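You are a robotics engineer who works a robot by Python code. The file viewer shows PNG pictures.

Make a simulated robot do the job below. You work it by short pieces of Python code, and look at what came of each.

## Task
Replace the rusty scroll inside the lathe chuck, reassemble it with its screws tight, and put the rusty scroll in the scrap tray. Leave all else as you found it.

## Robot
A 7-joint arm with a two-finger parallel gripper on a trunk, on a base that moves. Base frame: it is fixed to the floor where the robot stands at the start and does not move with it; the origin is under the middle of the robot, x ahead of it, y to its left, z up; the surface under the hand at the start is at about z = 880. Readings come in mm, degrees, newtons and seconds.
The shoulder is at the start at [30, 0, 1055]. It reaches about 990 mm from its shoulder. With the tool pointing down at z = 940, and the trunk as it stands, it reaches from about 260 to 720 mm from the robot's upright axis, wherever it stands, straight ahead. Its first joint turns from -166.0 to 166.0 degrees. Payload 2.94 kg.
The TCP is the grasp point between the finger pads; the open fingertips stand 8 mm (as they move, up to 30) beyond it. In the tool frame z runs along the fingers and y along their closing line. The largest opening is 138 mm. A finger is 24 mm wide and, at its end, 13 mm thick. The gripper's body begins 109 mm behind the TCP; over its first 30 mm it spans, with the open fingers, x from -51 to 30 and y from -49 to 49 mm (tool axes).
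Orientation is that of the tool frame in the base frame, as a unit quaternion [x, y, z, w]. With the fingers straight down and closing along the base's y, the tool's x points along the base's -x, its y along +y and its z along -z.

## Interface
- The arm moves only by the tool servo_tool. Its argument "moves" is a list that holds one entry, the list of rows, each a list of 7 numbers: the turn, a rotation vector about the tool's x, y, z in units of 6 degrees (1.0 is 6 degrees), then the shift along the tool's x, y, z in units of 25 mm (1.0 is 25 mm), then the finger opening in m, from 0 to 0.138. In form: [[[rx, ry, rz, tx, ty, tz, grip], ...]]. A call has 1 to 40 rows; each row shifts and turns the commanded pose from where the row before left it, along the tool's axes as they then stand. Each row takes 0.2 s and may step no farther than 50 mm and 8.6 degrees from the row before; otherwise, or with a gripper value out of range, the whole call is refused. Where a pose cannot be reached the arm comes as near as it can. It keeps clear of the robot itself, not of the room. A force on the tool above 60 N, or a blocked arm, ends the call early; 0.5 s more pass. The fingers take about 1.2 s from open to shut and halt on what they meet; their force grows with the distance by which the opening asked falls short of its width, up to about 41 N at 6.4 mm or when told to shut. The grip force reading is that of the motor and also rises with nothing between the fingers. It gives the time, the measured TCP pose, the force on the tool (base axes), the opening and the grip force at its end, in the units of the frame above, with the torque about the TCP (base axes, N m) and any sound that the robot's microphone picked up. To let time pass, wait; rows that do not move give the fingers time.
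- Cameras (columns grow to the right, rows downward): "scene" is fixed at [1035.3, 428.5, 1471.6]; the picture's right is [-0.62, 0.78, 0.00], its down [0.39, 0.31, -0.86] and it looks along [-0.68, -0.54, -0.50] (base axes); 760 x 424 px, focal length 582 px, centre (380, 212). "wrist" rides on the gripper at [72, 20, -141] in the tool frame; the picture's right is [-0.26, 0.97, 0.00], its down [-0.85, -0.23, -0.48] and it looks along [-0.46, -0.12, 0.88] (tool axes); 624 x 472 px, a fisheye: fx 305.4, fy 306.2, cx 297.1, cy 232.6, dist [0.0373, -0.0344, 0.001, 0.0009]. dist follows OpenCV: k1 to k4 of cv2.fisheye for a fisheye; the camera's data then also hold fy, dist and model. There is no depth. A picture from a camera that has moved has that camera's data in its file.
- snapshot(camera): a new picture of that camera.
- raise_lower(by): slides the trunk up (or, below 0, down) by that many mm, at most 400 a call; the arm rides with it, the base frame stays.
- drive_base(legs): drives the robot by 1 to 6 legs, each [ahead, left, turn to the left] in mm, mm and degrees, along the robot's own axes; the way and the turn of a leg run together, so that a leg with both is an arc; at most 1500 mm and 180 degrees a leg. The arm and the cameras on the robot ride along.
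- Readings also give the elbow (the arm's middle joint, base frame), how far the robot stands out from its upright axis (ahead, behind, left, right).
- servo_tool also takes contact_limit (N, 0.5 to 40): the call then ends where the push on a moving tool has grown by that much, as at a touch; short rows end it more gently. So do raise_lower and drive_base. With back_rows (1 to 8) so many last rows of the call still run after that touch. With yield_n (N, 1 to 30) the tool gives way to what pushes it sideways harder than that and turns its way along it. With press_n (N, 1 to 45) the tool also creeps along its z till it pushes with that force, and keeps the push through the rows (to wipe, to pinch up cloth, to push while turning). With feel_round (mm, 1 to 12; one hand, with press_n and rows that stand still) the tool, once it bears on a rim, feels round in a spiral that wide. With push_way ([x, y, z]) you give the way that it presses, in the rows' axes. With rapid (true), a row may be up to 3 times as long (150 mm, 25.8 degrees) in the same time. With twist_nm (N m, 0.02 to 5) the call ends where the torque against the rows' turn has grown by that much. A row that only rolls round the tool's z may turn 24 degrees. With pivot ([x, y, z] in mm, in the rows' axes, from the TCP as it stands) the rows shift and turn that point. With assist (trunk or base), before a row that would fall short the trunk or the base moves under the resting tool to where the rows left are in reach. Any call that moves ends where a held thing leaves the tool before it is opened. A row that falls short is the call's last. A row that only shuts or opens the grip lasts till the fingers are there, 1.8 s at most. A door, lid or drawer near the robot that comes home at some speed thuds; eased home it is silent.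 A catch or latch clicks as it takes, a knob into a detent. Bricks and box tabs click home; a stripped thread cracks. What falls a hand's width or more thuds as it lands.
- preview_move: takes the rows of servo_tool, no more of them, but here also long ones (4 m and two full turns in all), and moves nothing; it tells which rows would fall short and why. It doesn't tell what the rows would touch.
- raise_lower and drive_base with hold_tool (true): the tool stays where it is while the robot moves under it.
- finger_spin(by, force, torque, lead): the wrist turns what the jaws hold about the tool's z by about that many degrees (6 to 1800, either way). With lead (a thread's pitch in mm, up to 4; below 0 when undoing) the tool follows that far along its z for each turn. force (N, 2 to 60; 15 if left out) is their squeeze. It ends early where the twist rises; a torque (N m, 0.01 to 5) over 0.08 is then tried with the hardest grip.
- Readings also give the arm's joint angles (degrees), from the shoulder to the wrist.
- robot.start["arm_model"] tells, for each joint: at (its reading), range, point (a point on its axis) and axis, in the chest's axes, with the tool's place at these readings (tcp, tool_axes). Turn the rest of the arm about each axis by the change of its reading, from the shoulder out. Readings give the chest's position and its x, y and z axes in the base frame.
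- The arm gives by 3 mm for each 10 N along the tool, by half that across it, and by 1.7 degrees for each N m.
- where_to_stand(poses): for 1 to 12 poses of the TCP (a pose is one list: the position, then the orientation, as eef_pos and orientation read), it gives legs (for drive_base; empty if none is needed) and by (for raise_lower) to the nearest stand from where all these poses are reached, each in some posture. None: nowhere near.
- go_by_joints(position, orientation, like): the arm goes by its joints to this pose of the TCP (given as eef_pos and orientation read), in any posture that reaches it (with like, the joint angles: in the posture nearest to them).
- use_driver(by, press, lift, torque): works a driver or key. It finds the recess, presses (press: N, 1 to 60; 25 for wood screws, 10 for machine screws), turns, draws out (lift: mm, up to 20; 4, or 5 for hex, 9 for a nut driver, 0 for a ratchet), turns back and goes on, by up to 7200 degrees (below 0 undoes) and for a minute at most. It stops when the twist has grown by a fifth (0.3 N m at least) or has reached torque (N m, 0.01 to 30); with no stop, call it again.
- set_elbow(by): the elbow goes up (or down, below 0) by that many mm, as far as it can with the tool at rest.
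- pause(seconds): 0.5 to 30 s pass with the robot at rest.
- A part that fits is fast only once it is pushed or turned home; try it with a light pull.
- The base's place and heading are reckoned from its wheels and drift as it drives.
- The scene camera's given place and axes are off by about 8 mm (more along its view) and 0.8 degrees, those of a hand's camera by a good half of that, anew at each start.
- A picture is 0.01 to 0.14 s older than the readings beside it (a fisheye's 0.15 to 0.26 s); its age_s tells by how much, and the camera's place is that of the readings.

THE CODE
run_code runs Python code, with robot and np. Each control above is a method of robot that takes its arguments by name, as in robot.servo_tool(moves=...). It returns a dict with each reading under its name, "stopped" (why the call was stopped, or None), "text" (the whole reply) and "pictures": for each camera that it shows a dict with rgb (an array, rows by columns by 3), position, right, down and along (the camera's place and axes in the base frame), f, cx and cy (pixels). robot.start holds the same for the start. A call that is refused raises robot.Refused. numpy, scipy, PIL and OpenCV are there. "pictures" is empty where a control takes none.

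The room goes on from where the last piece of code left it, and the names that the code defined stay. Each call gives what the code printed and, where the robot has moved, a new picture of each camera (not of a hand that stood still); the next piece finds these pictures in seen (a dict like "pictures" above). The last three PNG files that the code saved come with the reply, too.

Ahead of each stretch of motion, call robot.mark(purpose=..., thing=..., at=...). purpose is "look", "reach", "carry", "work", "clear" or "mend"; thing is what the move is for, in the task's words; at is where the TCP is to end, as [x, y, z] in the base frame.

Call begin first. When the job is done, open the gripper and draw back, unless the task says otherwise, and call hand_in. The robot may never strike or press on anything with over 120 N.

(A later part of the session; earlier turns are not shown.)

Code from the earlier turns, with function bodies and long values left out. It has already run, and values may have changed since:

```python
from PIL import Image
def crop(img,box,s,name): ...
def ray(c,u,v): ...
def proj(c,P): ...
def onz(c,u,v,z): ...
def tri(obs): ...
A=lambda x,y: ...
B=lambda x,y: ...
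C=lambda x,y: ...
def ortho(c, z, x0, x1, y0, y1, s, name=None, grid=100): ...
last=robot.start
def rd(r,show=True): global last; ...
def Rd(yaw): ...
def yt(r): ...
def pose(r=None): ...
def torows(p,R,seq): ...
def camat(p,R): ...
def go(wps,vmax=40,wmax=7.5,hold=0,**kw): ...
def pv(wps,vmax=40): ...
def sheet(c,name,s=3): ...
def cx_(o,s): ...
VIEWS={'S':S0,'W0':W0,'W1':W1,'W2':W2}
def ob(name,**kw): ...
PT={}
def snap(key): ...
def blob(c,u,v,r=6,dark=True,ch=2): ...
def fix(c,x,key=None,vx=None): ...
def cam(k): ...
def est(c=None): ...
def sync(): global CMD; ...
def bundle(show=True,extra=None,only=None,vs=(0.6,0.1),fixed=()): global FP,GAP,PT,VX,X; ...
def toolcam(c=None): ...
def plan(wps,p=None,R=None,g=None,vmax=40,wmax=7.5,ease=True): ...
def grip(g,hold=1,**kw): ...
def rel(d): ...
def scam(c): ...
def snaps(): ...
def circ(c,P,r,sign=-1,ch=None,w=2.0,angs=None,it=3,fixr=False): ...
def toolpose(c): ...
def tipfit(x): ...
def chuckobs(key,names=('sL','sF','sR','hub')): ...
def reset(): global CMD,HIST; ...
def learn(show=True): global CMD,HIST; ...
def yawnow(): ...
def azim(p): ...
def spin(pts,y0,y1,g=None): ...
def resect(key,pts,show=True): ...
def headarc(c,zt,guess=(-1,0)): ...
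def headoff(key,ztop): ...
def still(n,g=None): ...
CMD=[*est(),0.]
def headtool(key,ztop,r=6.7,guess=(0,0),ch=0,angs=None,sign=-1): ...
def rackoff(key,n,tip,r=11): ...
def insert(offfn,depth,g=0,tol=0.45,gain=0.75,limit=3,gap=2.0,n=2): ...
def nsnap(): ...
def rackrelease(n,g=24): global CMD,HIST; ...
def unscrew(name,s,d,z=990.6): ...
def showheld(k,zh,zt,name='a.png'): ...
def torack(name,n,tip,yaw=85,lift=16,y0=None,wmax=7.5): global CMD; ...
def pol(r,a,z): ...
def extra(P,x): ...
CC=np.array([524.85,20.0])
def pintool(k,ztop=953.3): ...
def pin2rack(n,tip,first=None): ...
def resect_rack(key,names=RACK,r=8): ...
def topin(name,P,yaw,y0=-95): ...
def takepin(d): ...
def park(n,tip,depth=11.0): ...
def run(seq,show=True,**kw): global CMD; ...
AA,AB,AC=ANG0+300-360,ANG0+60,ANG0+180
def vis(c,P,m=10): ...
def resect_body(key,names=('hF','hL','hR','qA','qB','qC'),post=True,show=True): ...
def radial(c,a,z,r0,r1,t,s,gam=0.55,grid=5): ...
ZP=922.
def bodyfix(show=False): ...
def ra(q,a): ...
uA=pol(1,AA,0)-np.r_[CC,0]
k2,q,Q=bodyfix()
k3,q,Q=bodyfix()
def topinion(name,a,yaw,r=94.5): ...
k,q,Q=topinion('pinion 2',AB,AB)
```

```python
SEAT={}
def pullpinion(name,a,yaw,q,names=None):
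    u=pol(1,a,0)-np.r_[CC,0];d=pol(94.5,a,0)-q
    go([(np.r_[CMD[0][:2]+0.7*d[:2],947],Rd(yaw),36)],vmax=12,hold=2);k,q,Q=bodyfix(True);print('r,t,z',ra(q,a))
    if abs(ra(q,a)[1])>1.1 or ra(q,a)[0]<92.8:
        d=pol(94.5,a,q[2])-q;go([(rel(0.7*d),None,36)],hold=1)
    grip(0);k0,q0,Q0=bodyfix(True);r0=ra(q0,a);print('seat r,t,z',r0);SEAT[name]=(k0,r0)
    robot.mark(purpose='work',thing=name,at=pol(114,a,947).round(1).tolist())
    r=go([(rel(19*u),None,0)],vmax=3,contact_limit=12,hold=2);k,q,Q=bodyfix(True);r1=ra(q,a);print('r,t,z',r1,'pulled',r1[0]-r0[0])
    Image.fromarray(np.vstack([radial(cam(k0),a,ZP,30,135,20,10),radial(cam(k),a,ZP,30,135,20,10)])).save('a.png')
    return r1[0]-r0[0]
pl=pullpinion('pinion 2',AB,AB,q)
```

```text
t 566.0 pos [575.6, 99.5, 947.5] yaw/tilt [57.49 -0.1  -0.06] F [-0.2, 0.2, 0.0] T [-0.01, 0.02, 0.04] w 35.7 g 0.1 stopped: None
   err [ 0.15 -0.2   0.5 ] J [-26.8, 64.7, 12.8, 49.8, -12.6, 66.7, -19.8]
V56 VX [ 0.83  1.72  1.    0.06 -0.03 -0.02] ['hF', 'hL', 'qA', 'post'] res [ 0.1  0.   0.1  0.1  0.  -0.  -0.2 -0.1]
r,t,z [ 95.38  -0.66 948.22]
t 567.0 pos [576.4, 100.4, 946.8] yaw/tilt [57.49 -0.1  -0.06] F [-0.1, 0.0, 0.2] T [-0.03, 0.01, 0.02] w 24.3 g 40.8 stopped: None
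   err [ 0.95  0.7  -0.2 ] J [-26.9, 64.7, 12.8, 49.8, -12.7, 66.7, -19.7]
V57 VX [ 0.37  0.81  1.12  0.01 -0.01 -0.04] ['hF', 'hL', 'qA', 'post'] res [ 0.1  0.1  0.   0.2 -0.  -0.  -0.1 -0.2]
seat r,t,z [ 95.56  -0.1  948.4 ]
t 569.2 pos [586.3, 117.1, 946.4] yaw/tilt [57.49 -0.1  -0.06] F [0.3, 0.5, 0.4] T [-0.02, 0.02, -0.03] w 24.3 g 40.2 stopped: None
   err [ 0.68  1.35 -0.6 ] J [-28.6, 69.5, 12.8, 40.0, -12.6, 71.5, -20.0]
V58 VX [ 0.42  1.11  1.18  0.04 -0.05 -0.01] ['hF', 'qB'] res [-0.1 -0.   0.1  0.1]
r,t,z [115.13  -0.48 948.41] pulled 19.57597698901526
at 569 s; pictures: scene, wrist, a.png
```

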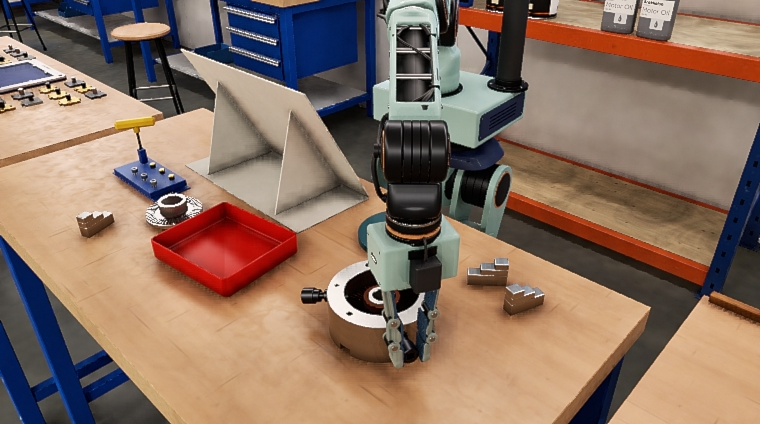

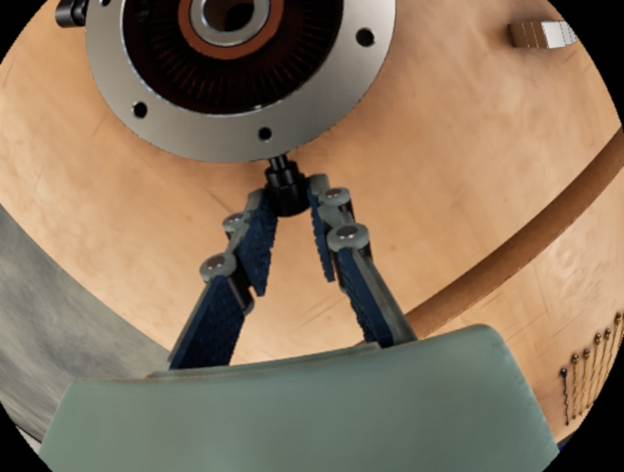

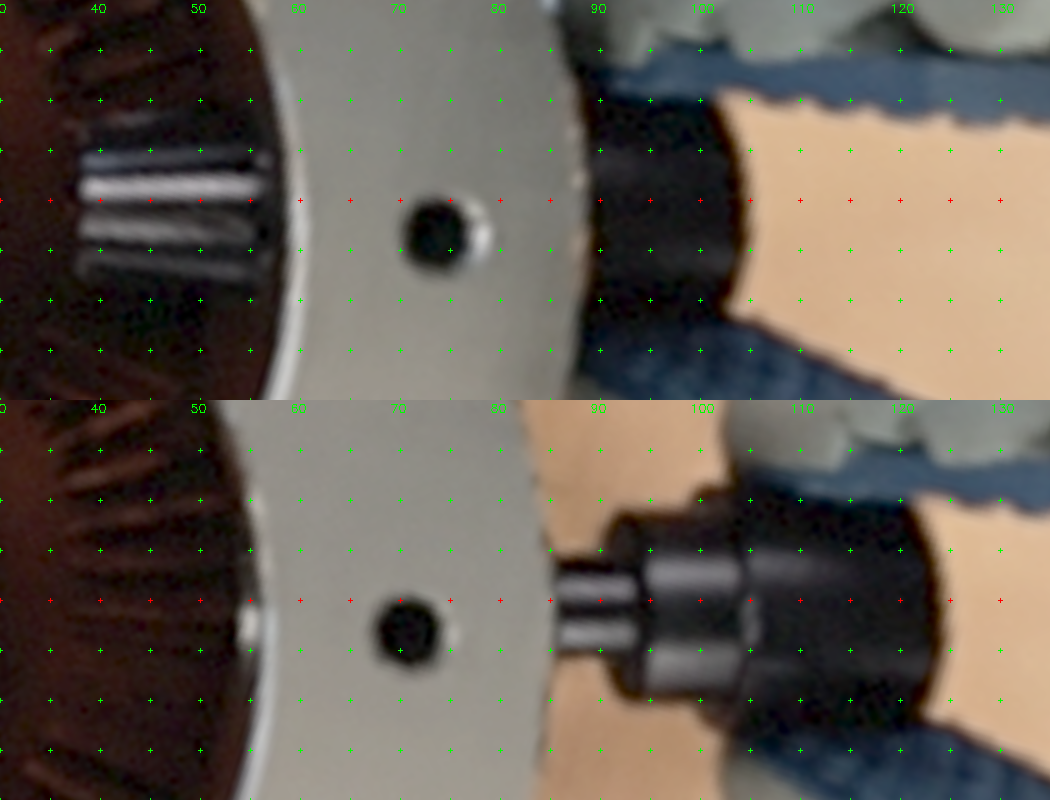

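```python
robot.mark(purpose='clear',thing='pinion 2',at=rel([0,0,45]).round(1).tolist())
grip(33,hold=1);kB,q,Q=bodyfix();imB=radial(cam(kB),AB,ZP,30,135,20,10)
def topinion(name,a,yaw,r=94.5):
    P=pol(r,a,947);robot.mark(purpose='reach',thing=name,at=P.round(1).tolist())
    y0=yawnow();up=rel([0,0,42]);up[2]=max(up[2],990)
    mid=(up+P)/2;mid[2]=1000
    go([(up,None,36),(mid,Rd((y0+yaw)/2),36),((P[0],P[1],992),Rd(yaw),36),((P[0],P[1],978),Rd(yaw),36)],hold=2);learn()
    k,q,Q=bodyfix(True);print('r,t,z',ra(q,a));return k,q,Q
k,q,Q=topinion('pinion 3',AC,AC-180)
Image.fromarray(np.vstack([imB,radial(cam(k),AC,ZP,30,135,20,10)])).save('a.png');crop(snaps()['rgb'],(280,230,470,380),6,'b.png')
```

```text
t 570.0 pos [586.4, 117.0, 946.4] yaw/tilt [57.49 -0.1  -0.06] F [0.7, 0.4, -0.4] T [0.01, 0.02, -0.03] w 32.3 g 0.1 stopped: None
   err [ 0.78  1.25 -0.6 ] J [-28.6, 69.5, 12.8, 39.9, -12.6, 71.5, -20.0]
t 572.7 pos [432.0, 26.0, 976.9] yaw/tilt [-2.29  0.12  0.23] F [0.0, -0.7, 0.1] T [-0.03, -0.02, -0.02] w 35.5 g 0.1 stopped: None
   err [ 1.57  2.11 -1.1 ] J [-32.9, 36.0, 1.0, 99.6, -0.7, 44.1, 36.7]
   learn [ 0.24  0.38 -0.22  0.01 -0.06 -0.01] est [431.25  25.35 977.3 ] est-cmd [ 0.59  1.08 -0.48] [ 0.2  -0.16  0.08]
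no landmarks
r,t,z [ 94.2   -0.79 977.83]
at 573 s; pictures: scene, wrist, a.png, b.png
```

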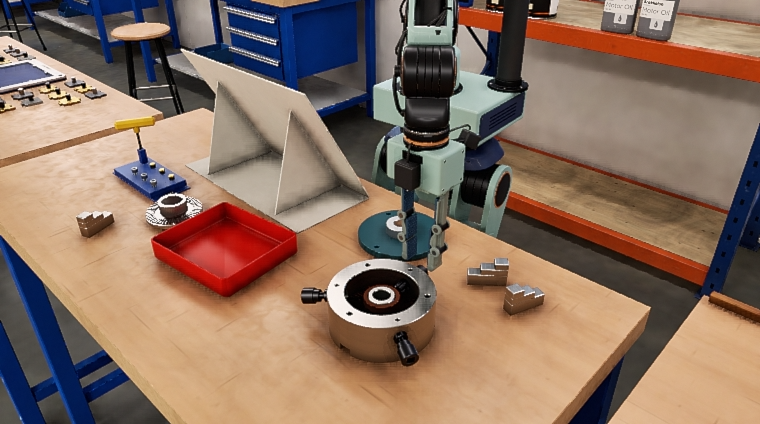

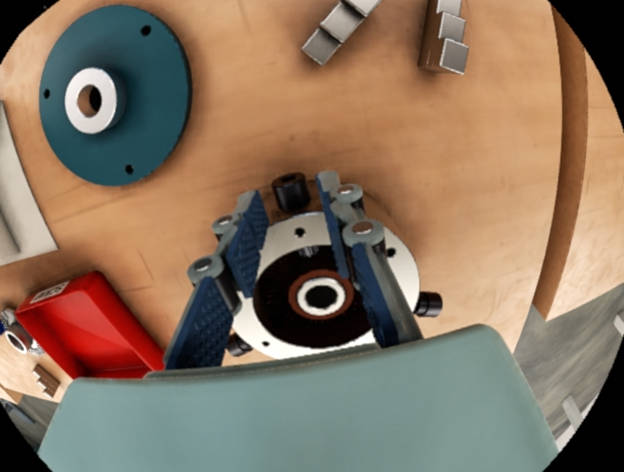

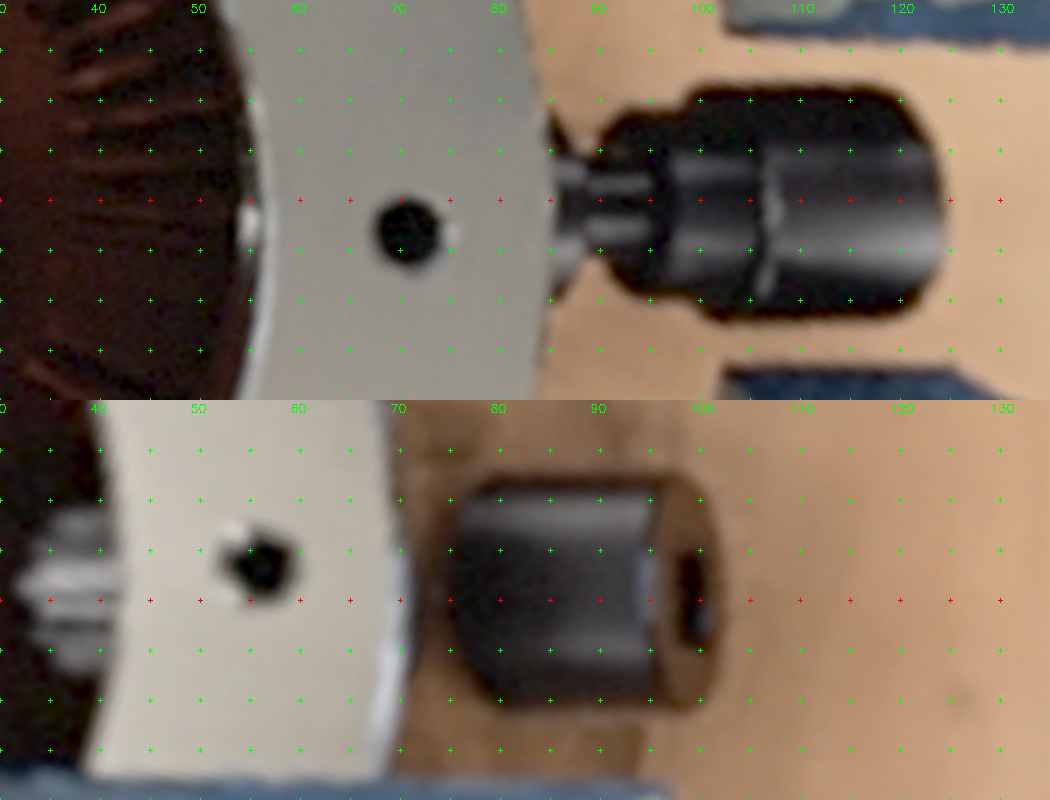

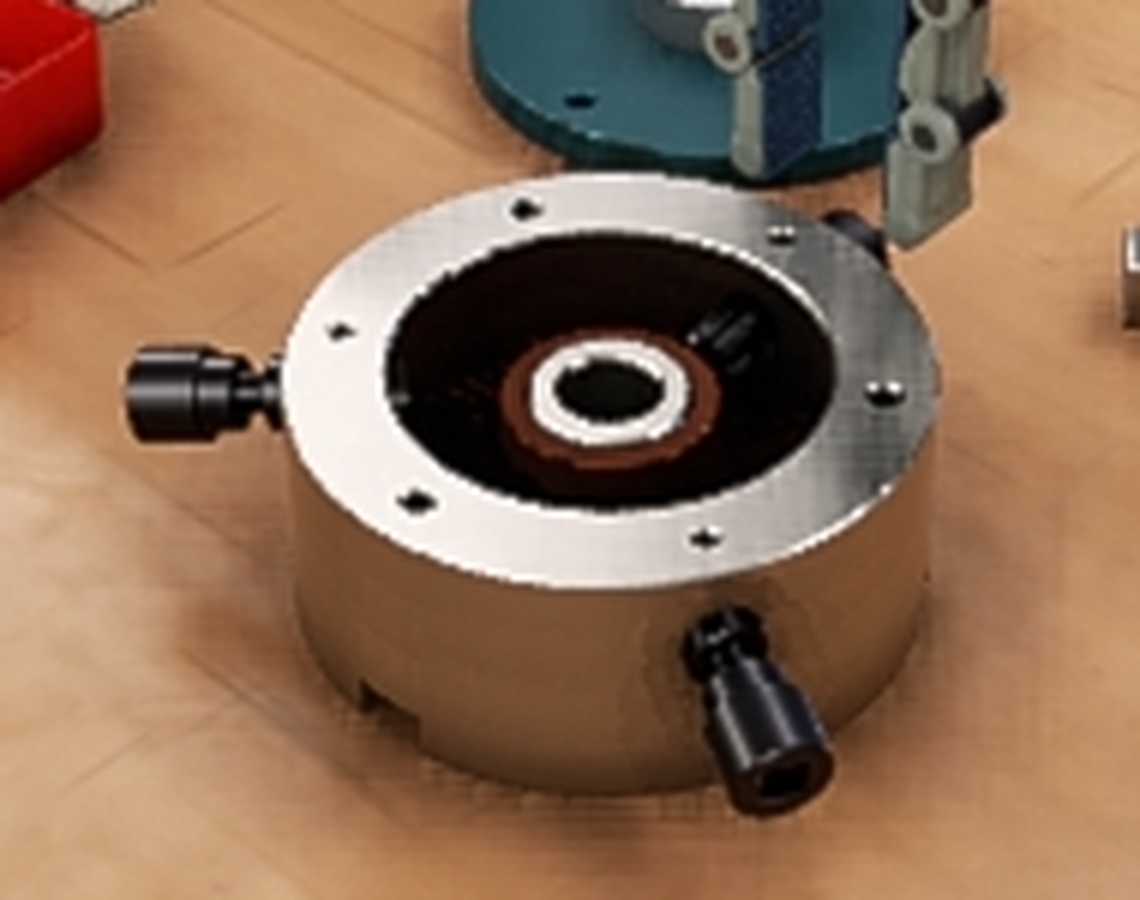

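```python
def vis(c,P,m=10):
    u,v=proj(c,P)[0]
    return m<u<624-m and m<v<335 and np.hypot(u-297,v-232)<315
c=resect_body(k);q,Q=toolpose(c);print(ra(q,AC))
pl=pullpinion('pinion 3',AC,AC-180,q)
```

```text
V60 VX [ 0.31  0.31  0.11  0.02 -0.03  0.02] ['qC'] res [0. 0.]
[ 93.81  -1.21 977.97]
t 574.1 pos [429.1, 23.3, 946.6] yaw/tilt [-2.41  0.23  0.22] F [1.0, -0.7, -0.1] T [0.01, -0.02, -0.03] w 35.5 g 0.1 stopped: None
   err [-1.05 -0.14 -0.4 ] J [-32.8, 39.0, 0.9, 100.4, -0.8, 40.3, 36.5]
V61 VX [ 1.62  0.19 -0.58 -0.05  0.01  0.09] ['hL', 'qC'] res [-0.1 -0.2  0.1  0.2]
r,t,z [ 94.16   1.1  946.24]
t 575.0 pos [429.1, 23.5, 946.6] yaw/tilt [-2.41  0.12  0.34] F [-0.9, 1.5, 0.2] T [0.0, 0.01, 0.0] w 24.4 g 40.7 stopped: None
   err [-1.05  0.06 -0.4 ] J [-32.8, 39.0, 1.0, 100.4, -0.7, 40.3, 36.5]
V62 VX [ 1.41  0.17 -0.2  -0.05 -0.    0.11] ['hL', 'qC'] res [-0.1 -0.2  0.1  0.2]
seat r,t,z [ 94.35   0.91 946.72]
t 577.2 pos [409.8, 23.7, 948.0] yaw/tilt [-2.41  0.12  0.23] F [-0.1, 0.7, 0.8] T [-0.01, 0.0, 0.01] w 24.4 g 40.8 stopped: None
   err [-1.37 -0.52  1.  ] J [-34.1, 37.1, 1.0, 104.0, -0.7, 38.7, 37.9]
V63 VX [ 0.35 -0.04 -0.31  0.03  0.05 -0.11] ['hL', 'hR', 'qC'] res [-0.1 -0.1 -0.1 -0.3  0.2  0.6]
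r,t,z [114.51   0.75 947.67] pulled 20.164619083287405
at 577 s; pictures: scene, wrist, a.png
```

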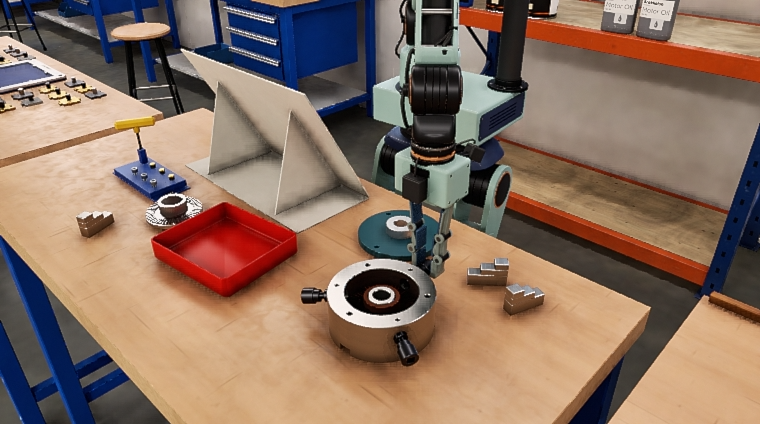

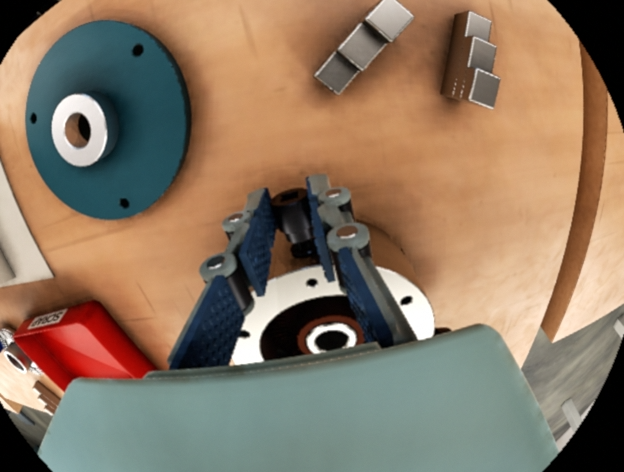

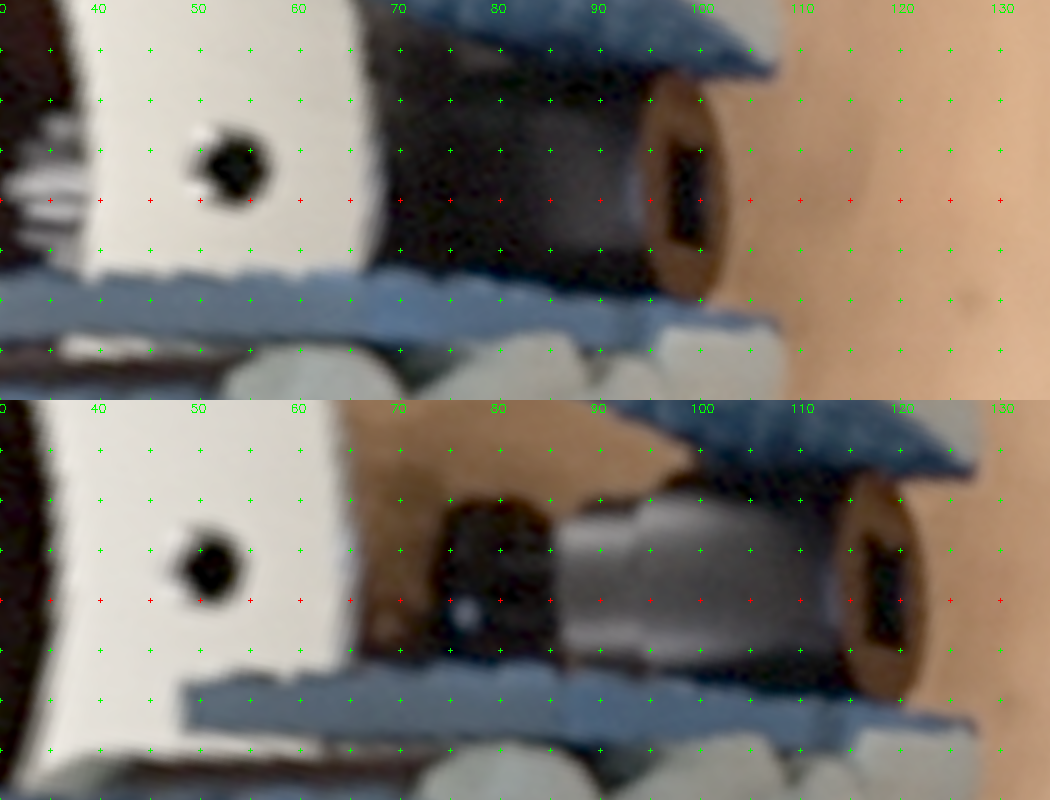

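```python
robot.mark(purpose='clear',thing='pinion 3',at=rel([0,0,45]).round(1).tolist())
grip(33,hold=1);kC,q,Q=bodyfix();imC=radial(cam(kC),AC,ZP,30,135,20,10)
robot.mark(purpose='reach',thing='rusty scroll',at=[524.9,20,953])
go([(rel([0,0,42]),None,33),((470,22,1000),Rd(-22),64),((CC[0]-1,CC[1],997),Rd(-45),64),((CC[0]-0.5,CC[1],984),Rd(-45),64)],hold=2);learn()
KS,q,Q=bodyfix(True);print(q-np.r_[CC,0])
S=scam(snaps())
for p in [(460,697),(820,512),(1183,667),(822,895)]:
    print('tray rim',onz(S,*B(*p),918))
crop(VIEWS[KS]['rgb'],(130,20,470,320),4,'a.png');Image.fromarray(imC).save('c.png');crop(S['rgb'],(280,200,470,380),6,'b.png')
```

```text
t 578.0 pos [409.8, 23.7, 948.1] yaw/tilt [-2.41  0.12  0.23] F [-0.1, -0.3, 0.9] T [0.03, 0.01, 0.0] w 32.3 g 0.1 stopped: None
   err [-1.37 -0.52  1.1 ] J [-34.1, 37.2, 1.0, 103.9, -0.7, 38.7, 37.9]
t 580.3 pos [524.1, 17.2, 984.5] yaw/tilt [-45.18   0.09   0.21] F [-0.2, 0.4, 0.2] T [-0.02, 0.0, 0.0] w 63.7 g 0.0 stopped: None
   err [-0.25 -2.8   0.5 ] J [-33.8, 45.7, -9.1, 80.2, 8.2, 54.5, 68.0]
   learn [-0.09 -0.5   0.12  0.02 -0.01 -0.02] est [523.73  17.53 984.32] est-cmd [-0.53 -1.97  0.2 ] [ 0.16 -0.04 -0.18]
V65 VX [ 0.42  0.48  0.28  0.02 -0.05 -0.03] ['hL', 'qA', 'qB', 'qC', 'post'] res [ 0.  -0.6 -0.  -0.  -0.2  0.2 -0.  -0.   0.3  0.2]
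[ -1.07  -1.71 984.43]
tray rim [ 638.03 -405.25  918.  ]
tray rim [ 476.7  -411.15  918.  ]
tray rim [ 467.33 -219.62  918.  ]
tray rim [ 631.59 -213.31  918.  ]
at 580 s; pictures: scene, wrist, a.png, c.png, b.png
```

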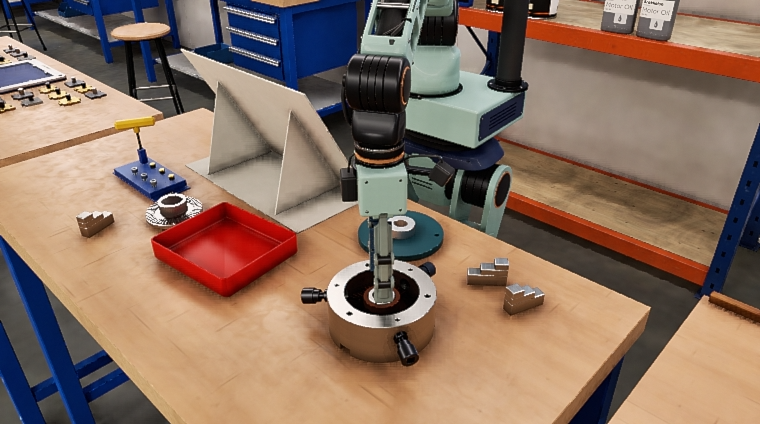

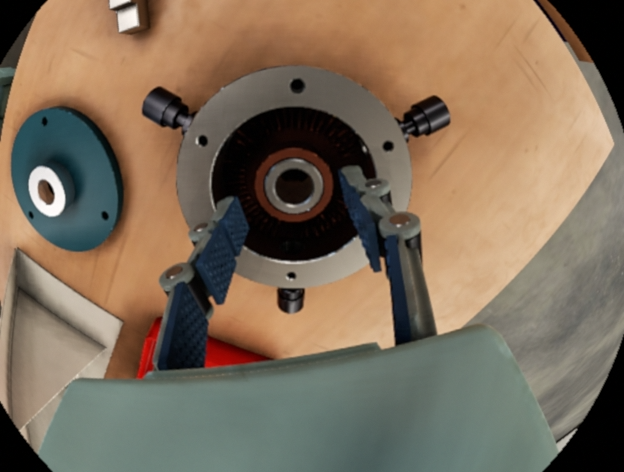

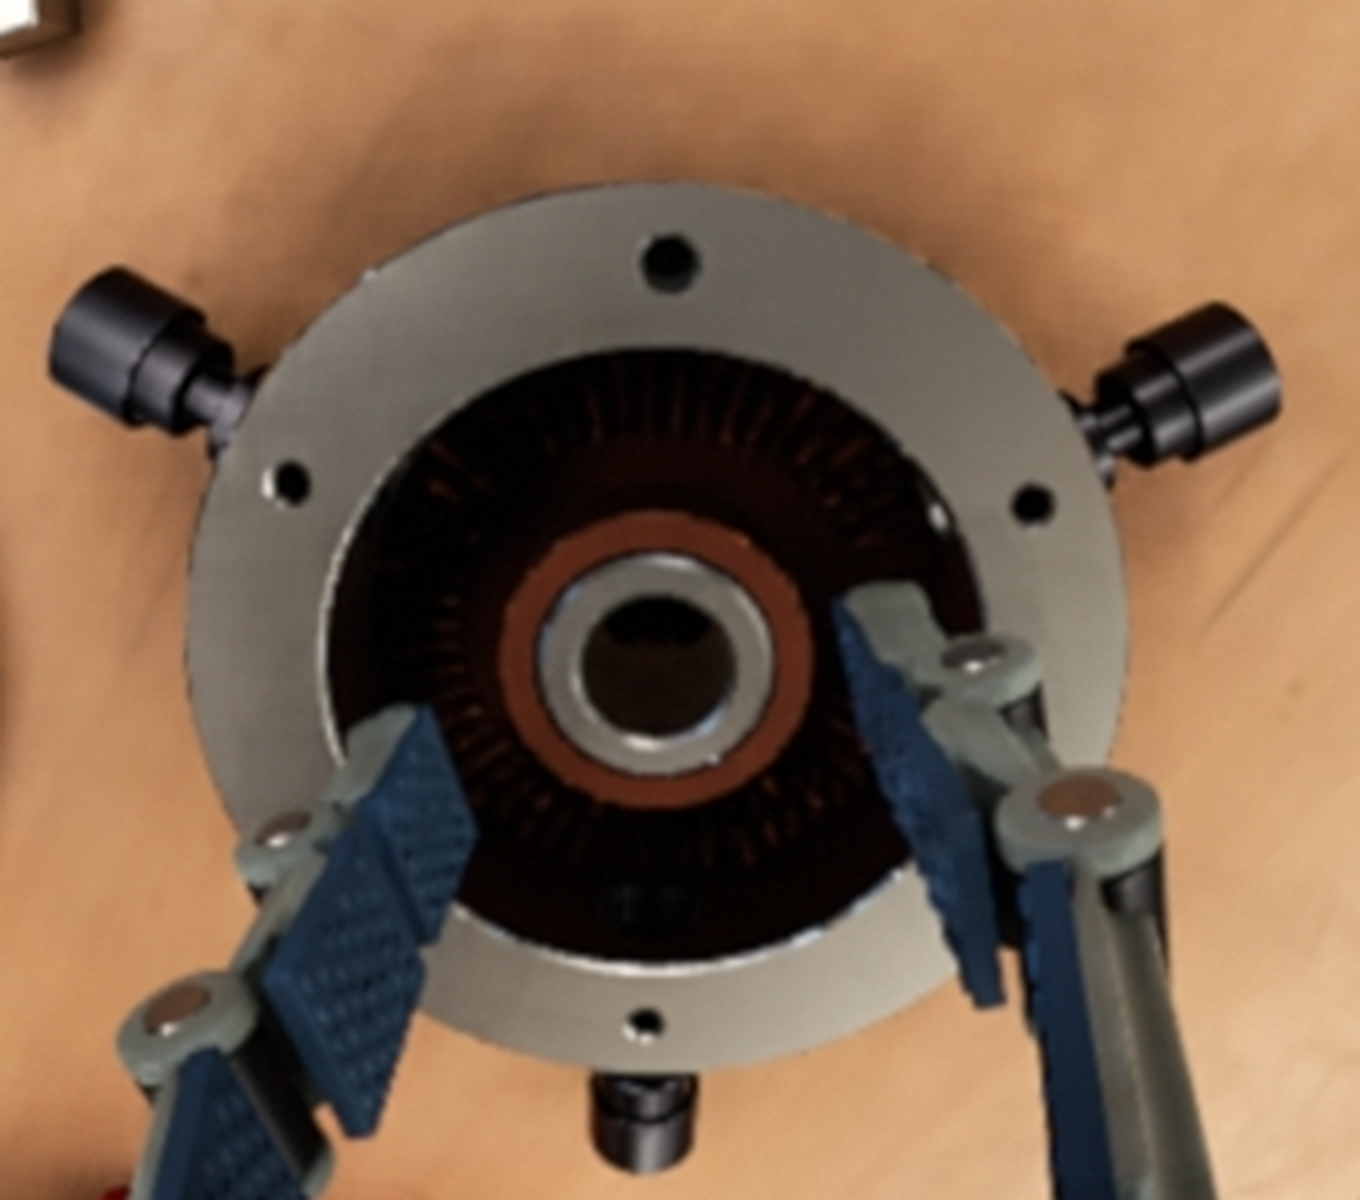

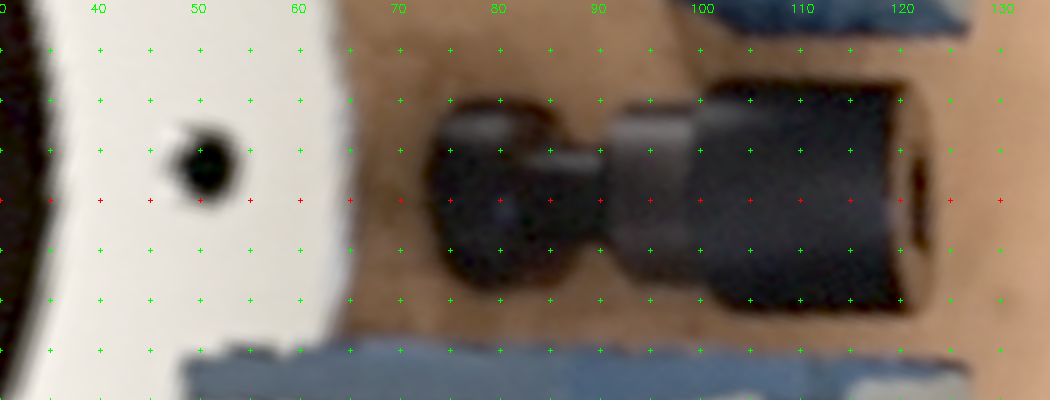

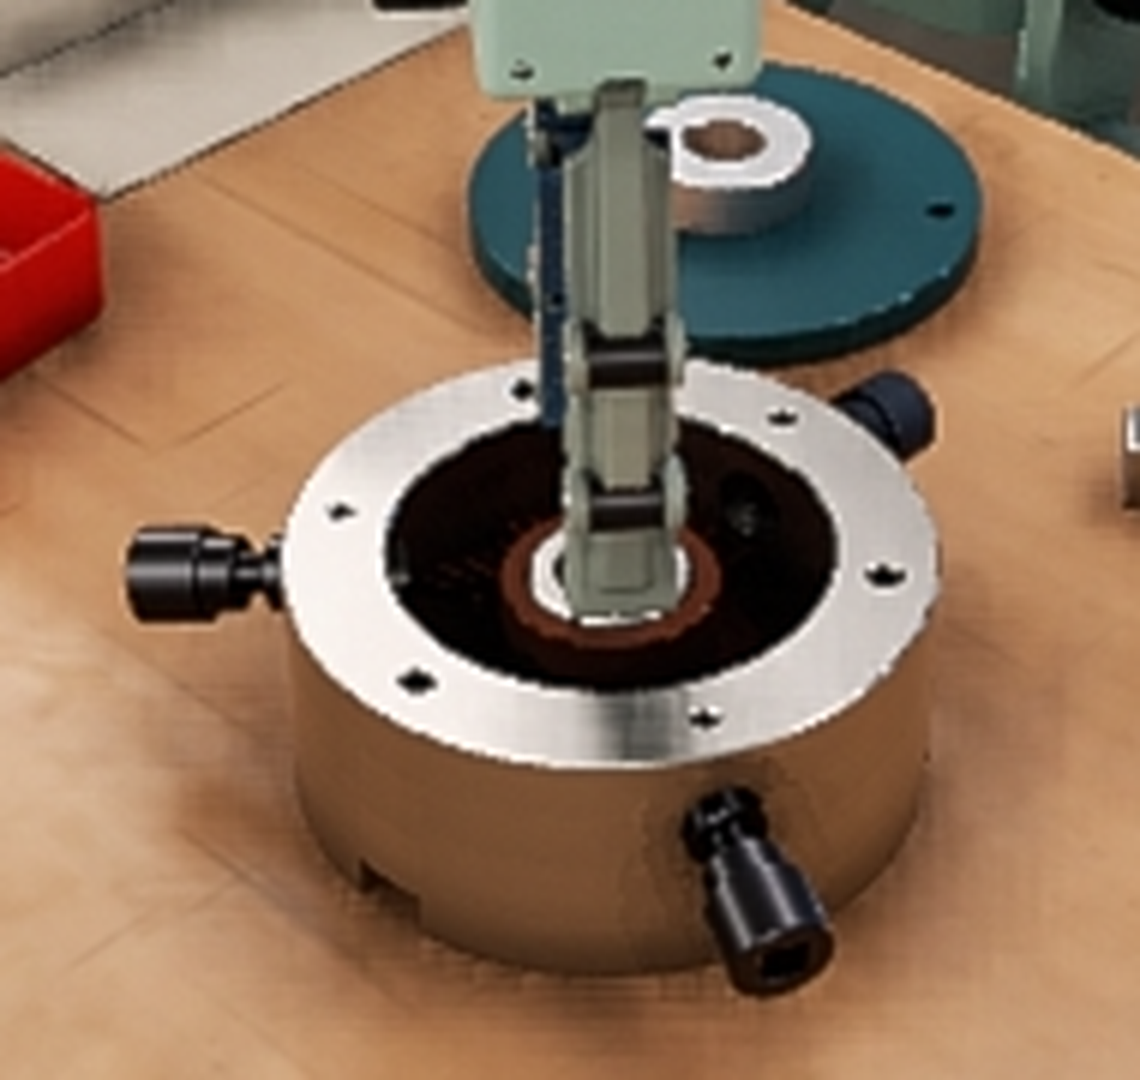

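```python
d=np.r_[CC,0]-q
r=go([(np.r_[CMD[0][:2]+0.7*d[:2],970],None,64)],vmax=12,show=False)
r=go([(np.r_[CMD[0][:2],953],None,64)],vmax=5,hold=1,contact_limit=6);k,q,Q=bodyfix(True);print(q-np.r_[CC,0])
assert not r['stopped']
d=np.r_[CC,q[2]]-q
if np.hypot(*d[:2])>1.0: go([(rel(0.7*d),None,64)],hold=1)
grip(0);KS0,qS0,QS0=bodyfix(True);print(qS0-np.r_[CC,0])
robot.mark(purpose='carry',thing='rusty scroll to the scrap tray',at=[553,-312,937])
r=go([(rel([0,0,52]),None,0)],vmax=4.5,contact_limit=22,hold=1);k,q,Q=bodyfix(True);print(q-np.r_[CC,0])
crop(VIEWS[KS0]['rgb'],(130,20,470,320),4,'a.png');crop(snaps()['rgb'],(280,200,470,380),6,'b.png')
```

```text
t 582.7 pos [525.2, 21.0, 954.5] yaw/tilt [-45.18   0.13   0.32] F [-0.4, -0.3, -0.3] T [-0.02, -0.01, -0.01] w 63.7 g 0.2 stopped: None
   err [0.19 0.31 1.5 ] J [-33.7, 48.7, -8.7, 80.1, 8.6, 51.6, 67.9]
V66 VX [ 0.51  0.63  1.58  0.08 -0.06  0.05] ['hL', 'qA', 'qB', 'qC', 'post'] res [-0.1 -0.6 -0.1 -0.   0.   0.2  0.   0.2  0.4 -0.1]
[  0.92   0.87 955.56]
t 583.2 pos [523.2, 19.2, 953.5] yaw/tilt [-45.18   0.09   0.21] F [0.2, -0.4, -0.2] T [0.0, -0.03, 0.06] w 63.7 g 0.0 stopped: None
   err [-1.17 -0.89  0.5 ] J [-33.7, 48.7, -8.7, 80.4, 8.6, 51.3, 67.9]
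t 584.2 pos [523.1, 19.0, 953.7] yaw/tilt [-45.18   0.09   0.21] F [-2.0, -0.4, 0.2] T [-0.1, 0.03, -0.01] w 53.3 g 40.3 stopped: None
   err [-1.27 -1.09  0.7 ] J [-33.7, 48.8, -8.7, 80.3, 8.6, 51.5, 67.9]
V67 VX [-0.46 -0.3   1.81  0.05  0.08 -0.07] ['hL', 'qA', 'qB', 'qC'] res [ 0.  -0.6 -0.1 -0.2  0.   0.3 -0.1  0.3]
[ -0.28  -0.19 953.42]
t 587.2 pos [524.5, 20.2, 1004.2] yaw/tilt [-45.18   0.09   0.21] F [0.4, 0.2, -8.5] T [0.0, 0.01, 0.0] w 53.3 g 40.5 stopped: None
   err [ 0.13  0.11 -0.8 ] J [-34.1, 44.3, -9.3, 79.1, 7.9, 57.0, 68.4]
V68 VX [ 0.85  0.5  -1.76  0.08 -0.06 -0.02] ['hL', 'qA', 'qB', 'qC'] res [ 0.  -0.4 -0.2 -0.  -0.   0.   0.5  0.4]
[   0.03    1.3  1003.25]
at 587 s; pictures: scene, wrist, a.png, b.png
```

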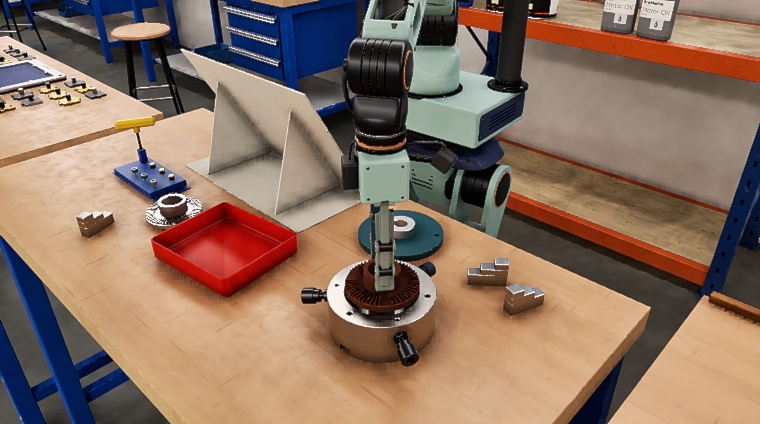

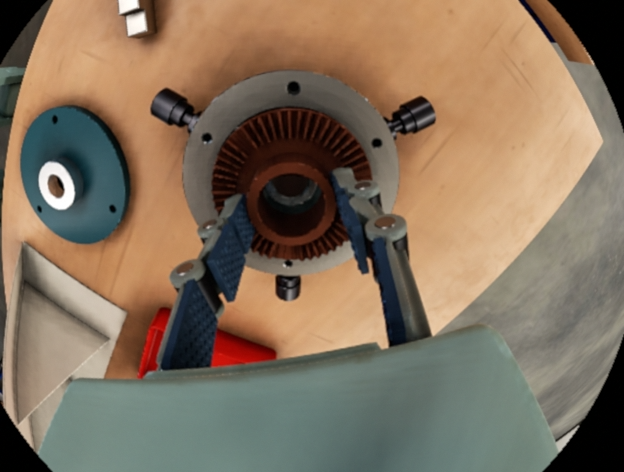

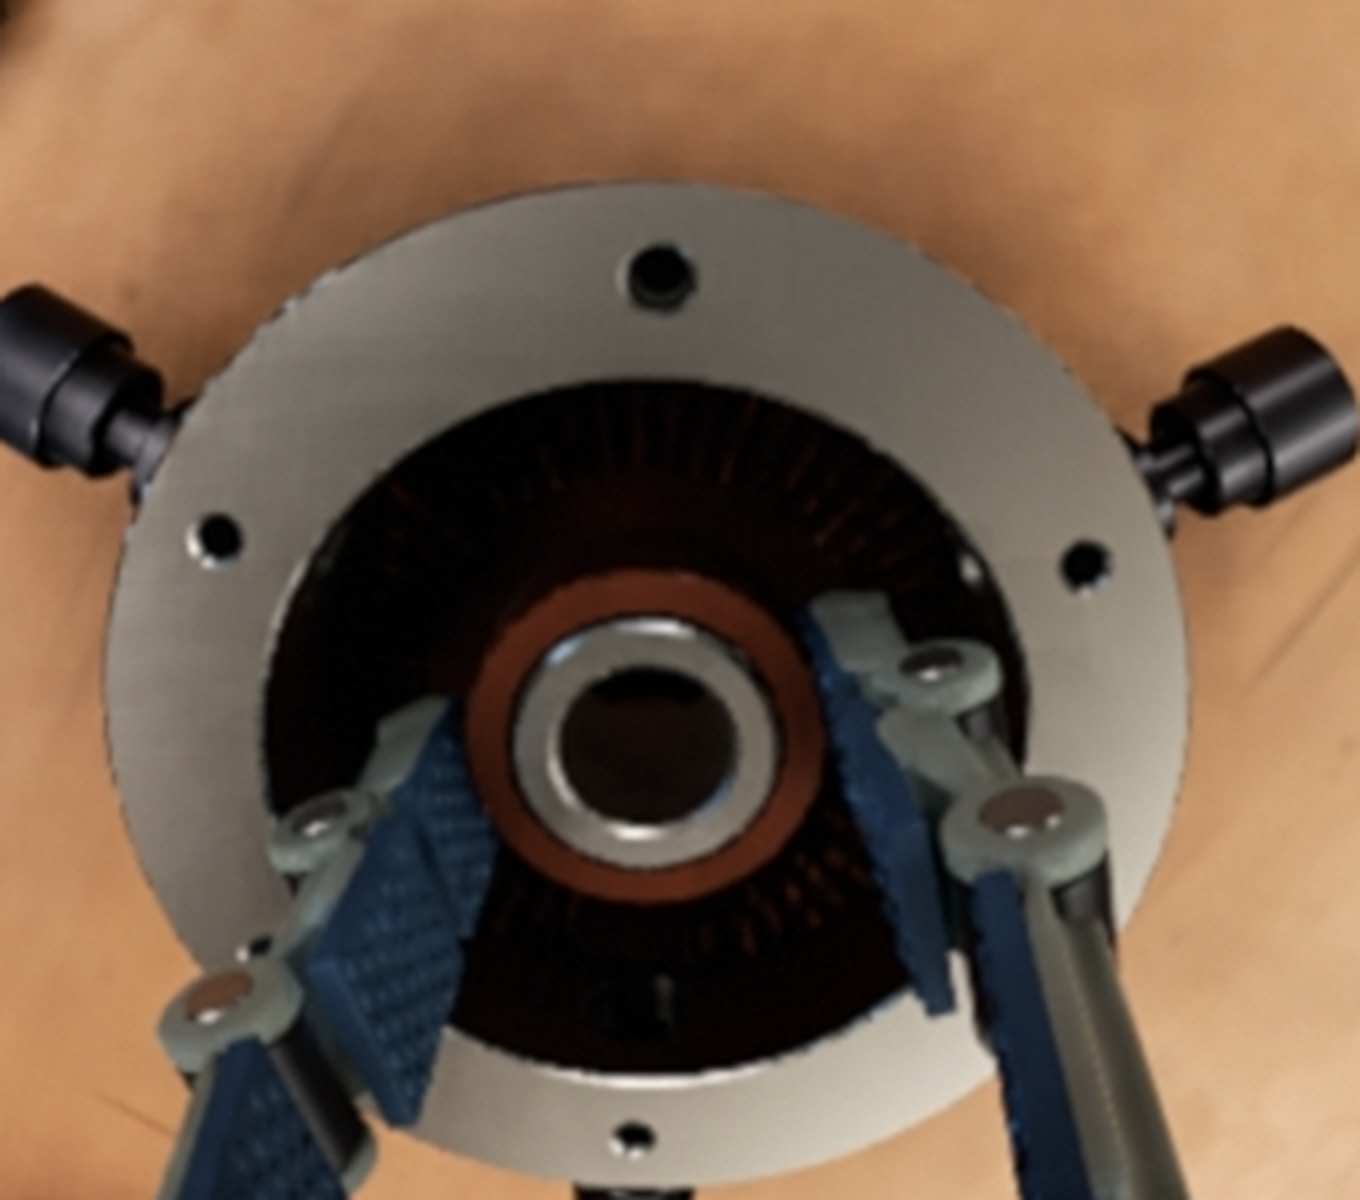

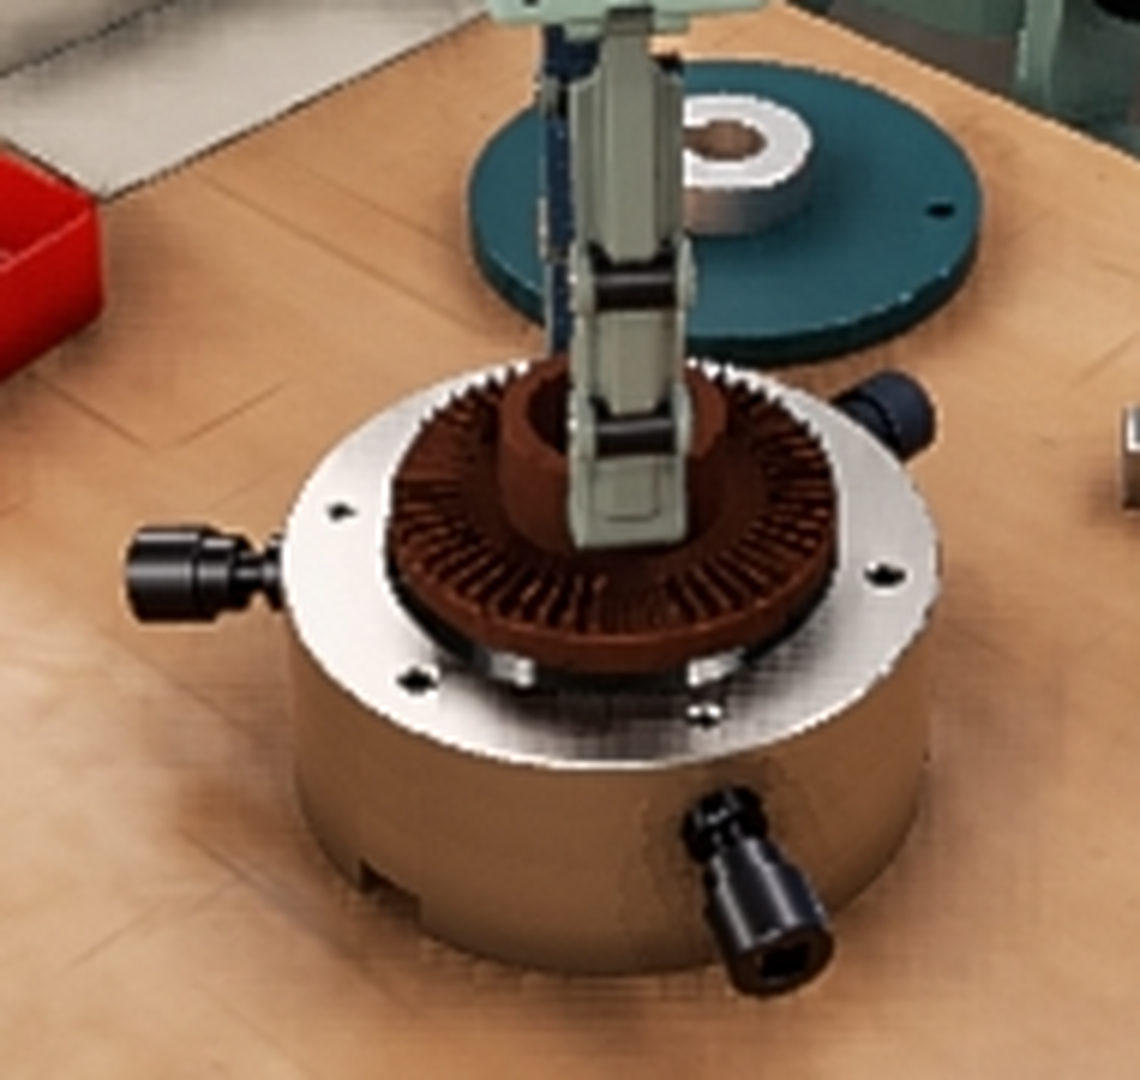

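```python
go([(rel([0,0,18]),None,0),((535,-100,1025),Rd(-55),0),((552,-295,1010),Rd(-80),0),((553,-312,975),Rd(-85),0),((553,-312,952),Rd(-85),0)],vmax=35);learn()
r=go([((553,-312,928),None,0)],vmax=4.5,contact_limit=6);zt=last['eef_pos'][2]
k=nsnap();S=snaps();crop(S['rgb'],(300,240,460,370),7,'b.png')
```

```text
t 590.3 pos [554.0, -309.4, 951.2] yaw/tilt [-84.97   0.08   0.08] F [-0.5, 0.3, -8.2] T [-0.03, -0.03, 0.0] w 53.3 g 39.8 stopped: None
   err [ 1.   2.6 -0.8] J [-7.5, 44.9, -18.7, 90.6, 18.0, 47.3, 66.8]
   learn [ 0.19  0.41 -0.24  0.02 -0.01  0.02] est [ 553.84 -309.63  950.94] est-cmd [ 0.65  1.96 -0.82] [ 0.06 -0.06 -0.  ]
t 591.9 pos [553.1, -310.3, 937.4] yaw/tilt [-84.89   0.08   0.08] F [-0.7, 0.1, -8.5] T [0.04, -0.04, 0.0] w 53.3 g 39.9 stopped: stopped in row 6: the force on the tool changed by as much as was asked; the commanded pose now lies on the row's line, as far along as the tool got
at 592 s; pictures: scene, wrist, b.png
```

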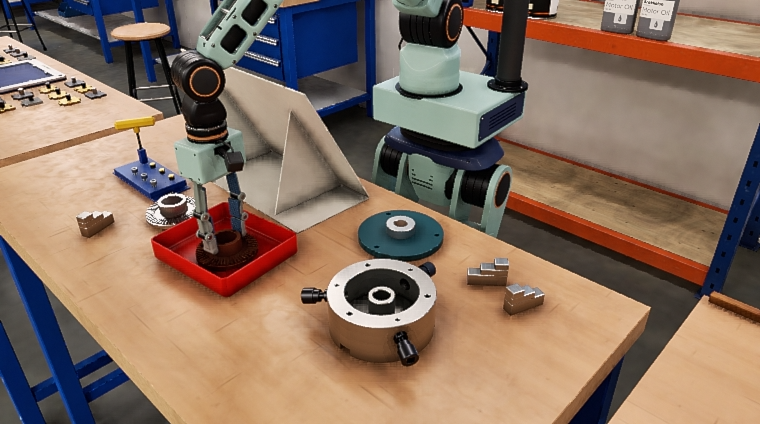

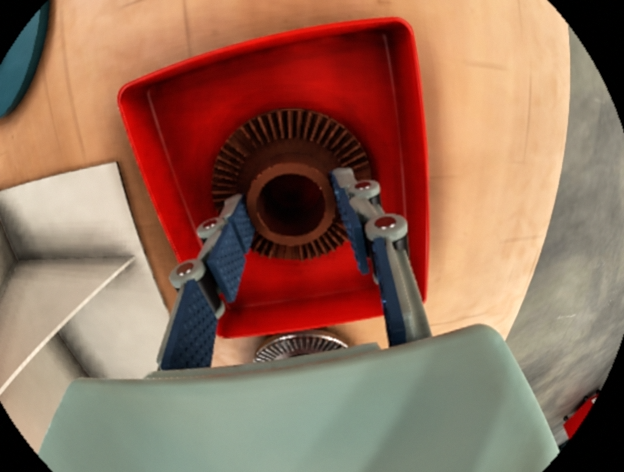

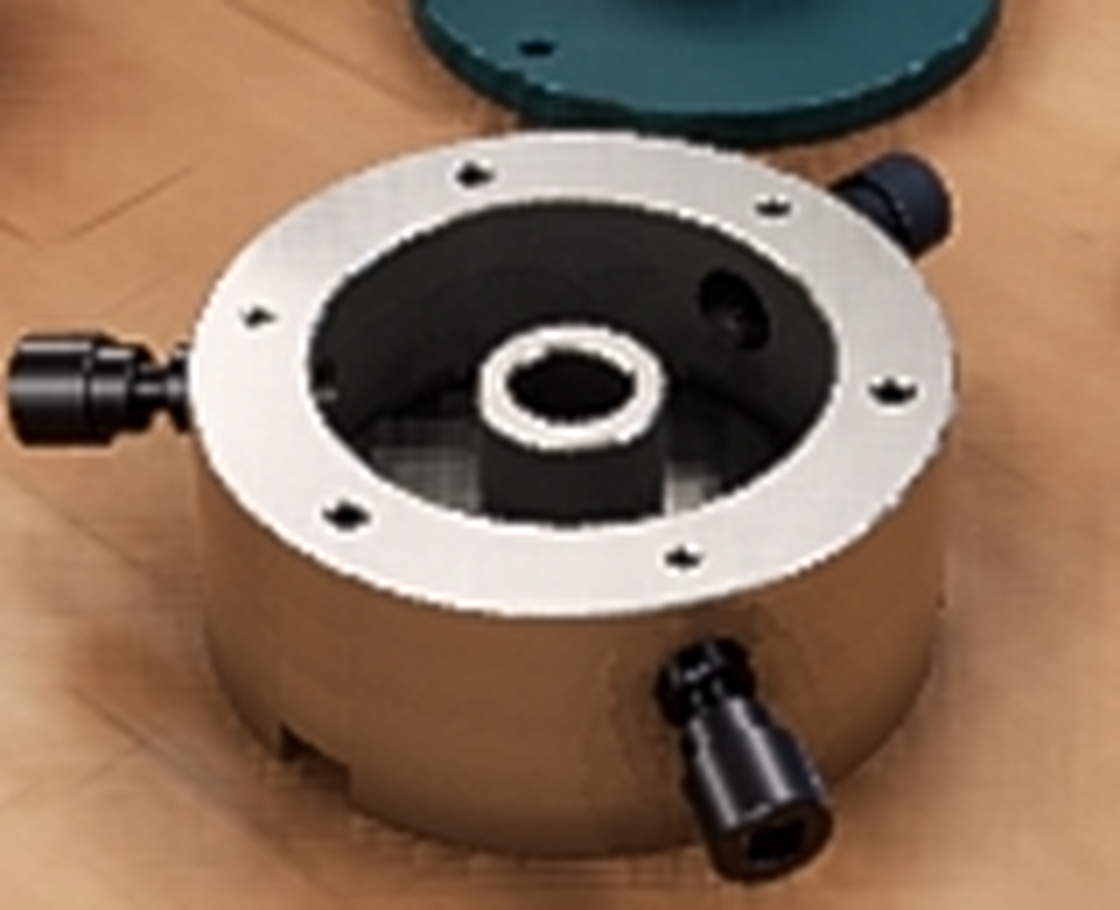

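```python
CMD[2]=0.;reset()
go([(rel([0,0,-2.5]),None,0)],show=False)
robot.mark(purpose='clear',thing='rusty scroll',at=[553,-312,985])
run([(CMD[0],CMD[1],68.)],show=False)
NS=PT['nscroll'].copy();print(NS)
robot.mark(purpose='reach',thing='new scroll',at=[round(NS[0],1),round(NS[1],1),935])
go([(rel([0,0,45]),None,68),((545,-390,995),Rd(-88),68),((NS[0],NS[1]+10,985),Rd(-90),68),((NS[0],NS[1]+1,958),Rd(-90),68)],hold=2);learn();k=nsnap()
d=headtool(k,NS[2],r=26.8,ch=None,angs=np.r_[-50:50:4,130:230:4])
d2=headtool(k,NS[2],r=20.6,ch=None,sign=1)
ct=toolcam(VIEWS[k]);ortho(ct,est()[0][2]-NS[2],-70,70,-70,70,7,'a.png',10);crop(snaps()['rgb'],(130,160,310,310),6,'b.png')
```

```text
[ 530.43 -505.12  913.64]
t 595.5 pos [525.5, -504.8, 958.4] yaw/tilt [-90.    -0.08   0.24] F [0.3, -0.1, 0.4] T [0.04, -0.04, -0.02] w 67.8 g 0.0 stopped: None
   err [-4.93 -0.68  0.4 ] J [12.5, 48.1, -20.3, 83.2, 19.3, 52.5, 51.6]
   learn [-2.3  -0.39  0.43  0.08  0.05 -0.1 ] est [ 526.15 -504.91  959.12] est-cmd [-1.98 -0.4   0.68] [0.17 0.06 0.16]
head in tool [ 0.13  3.2  45.47] r 27.23 e 0.28 -> move [ 3.2   0.12 -0.  ]
head in tool [ 0.13  3.36 45.47] r 20.12 e 0.28 -> move [ 3.36  0.12 -0.  ]
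at 595 s; pictures: scene, wrist, a.png, b.png
```

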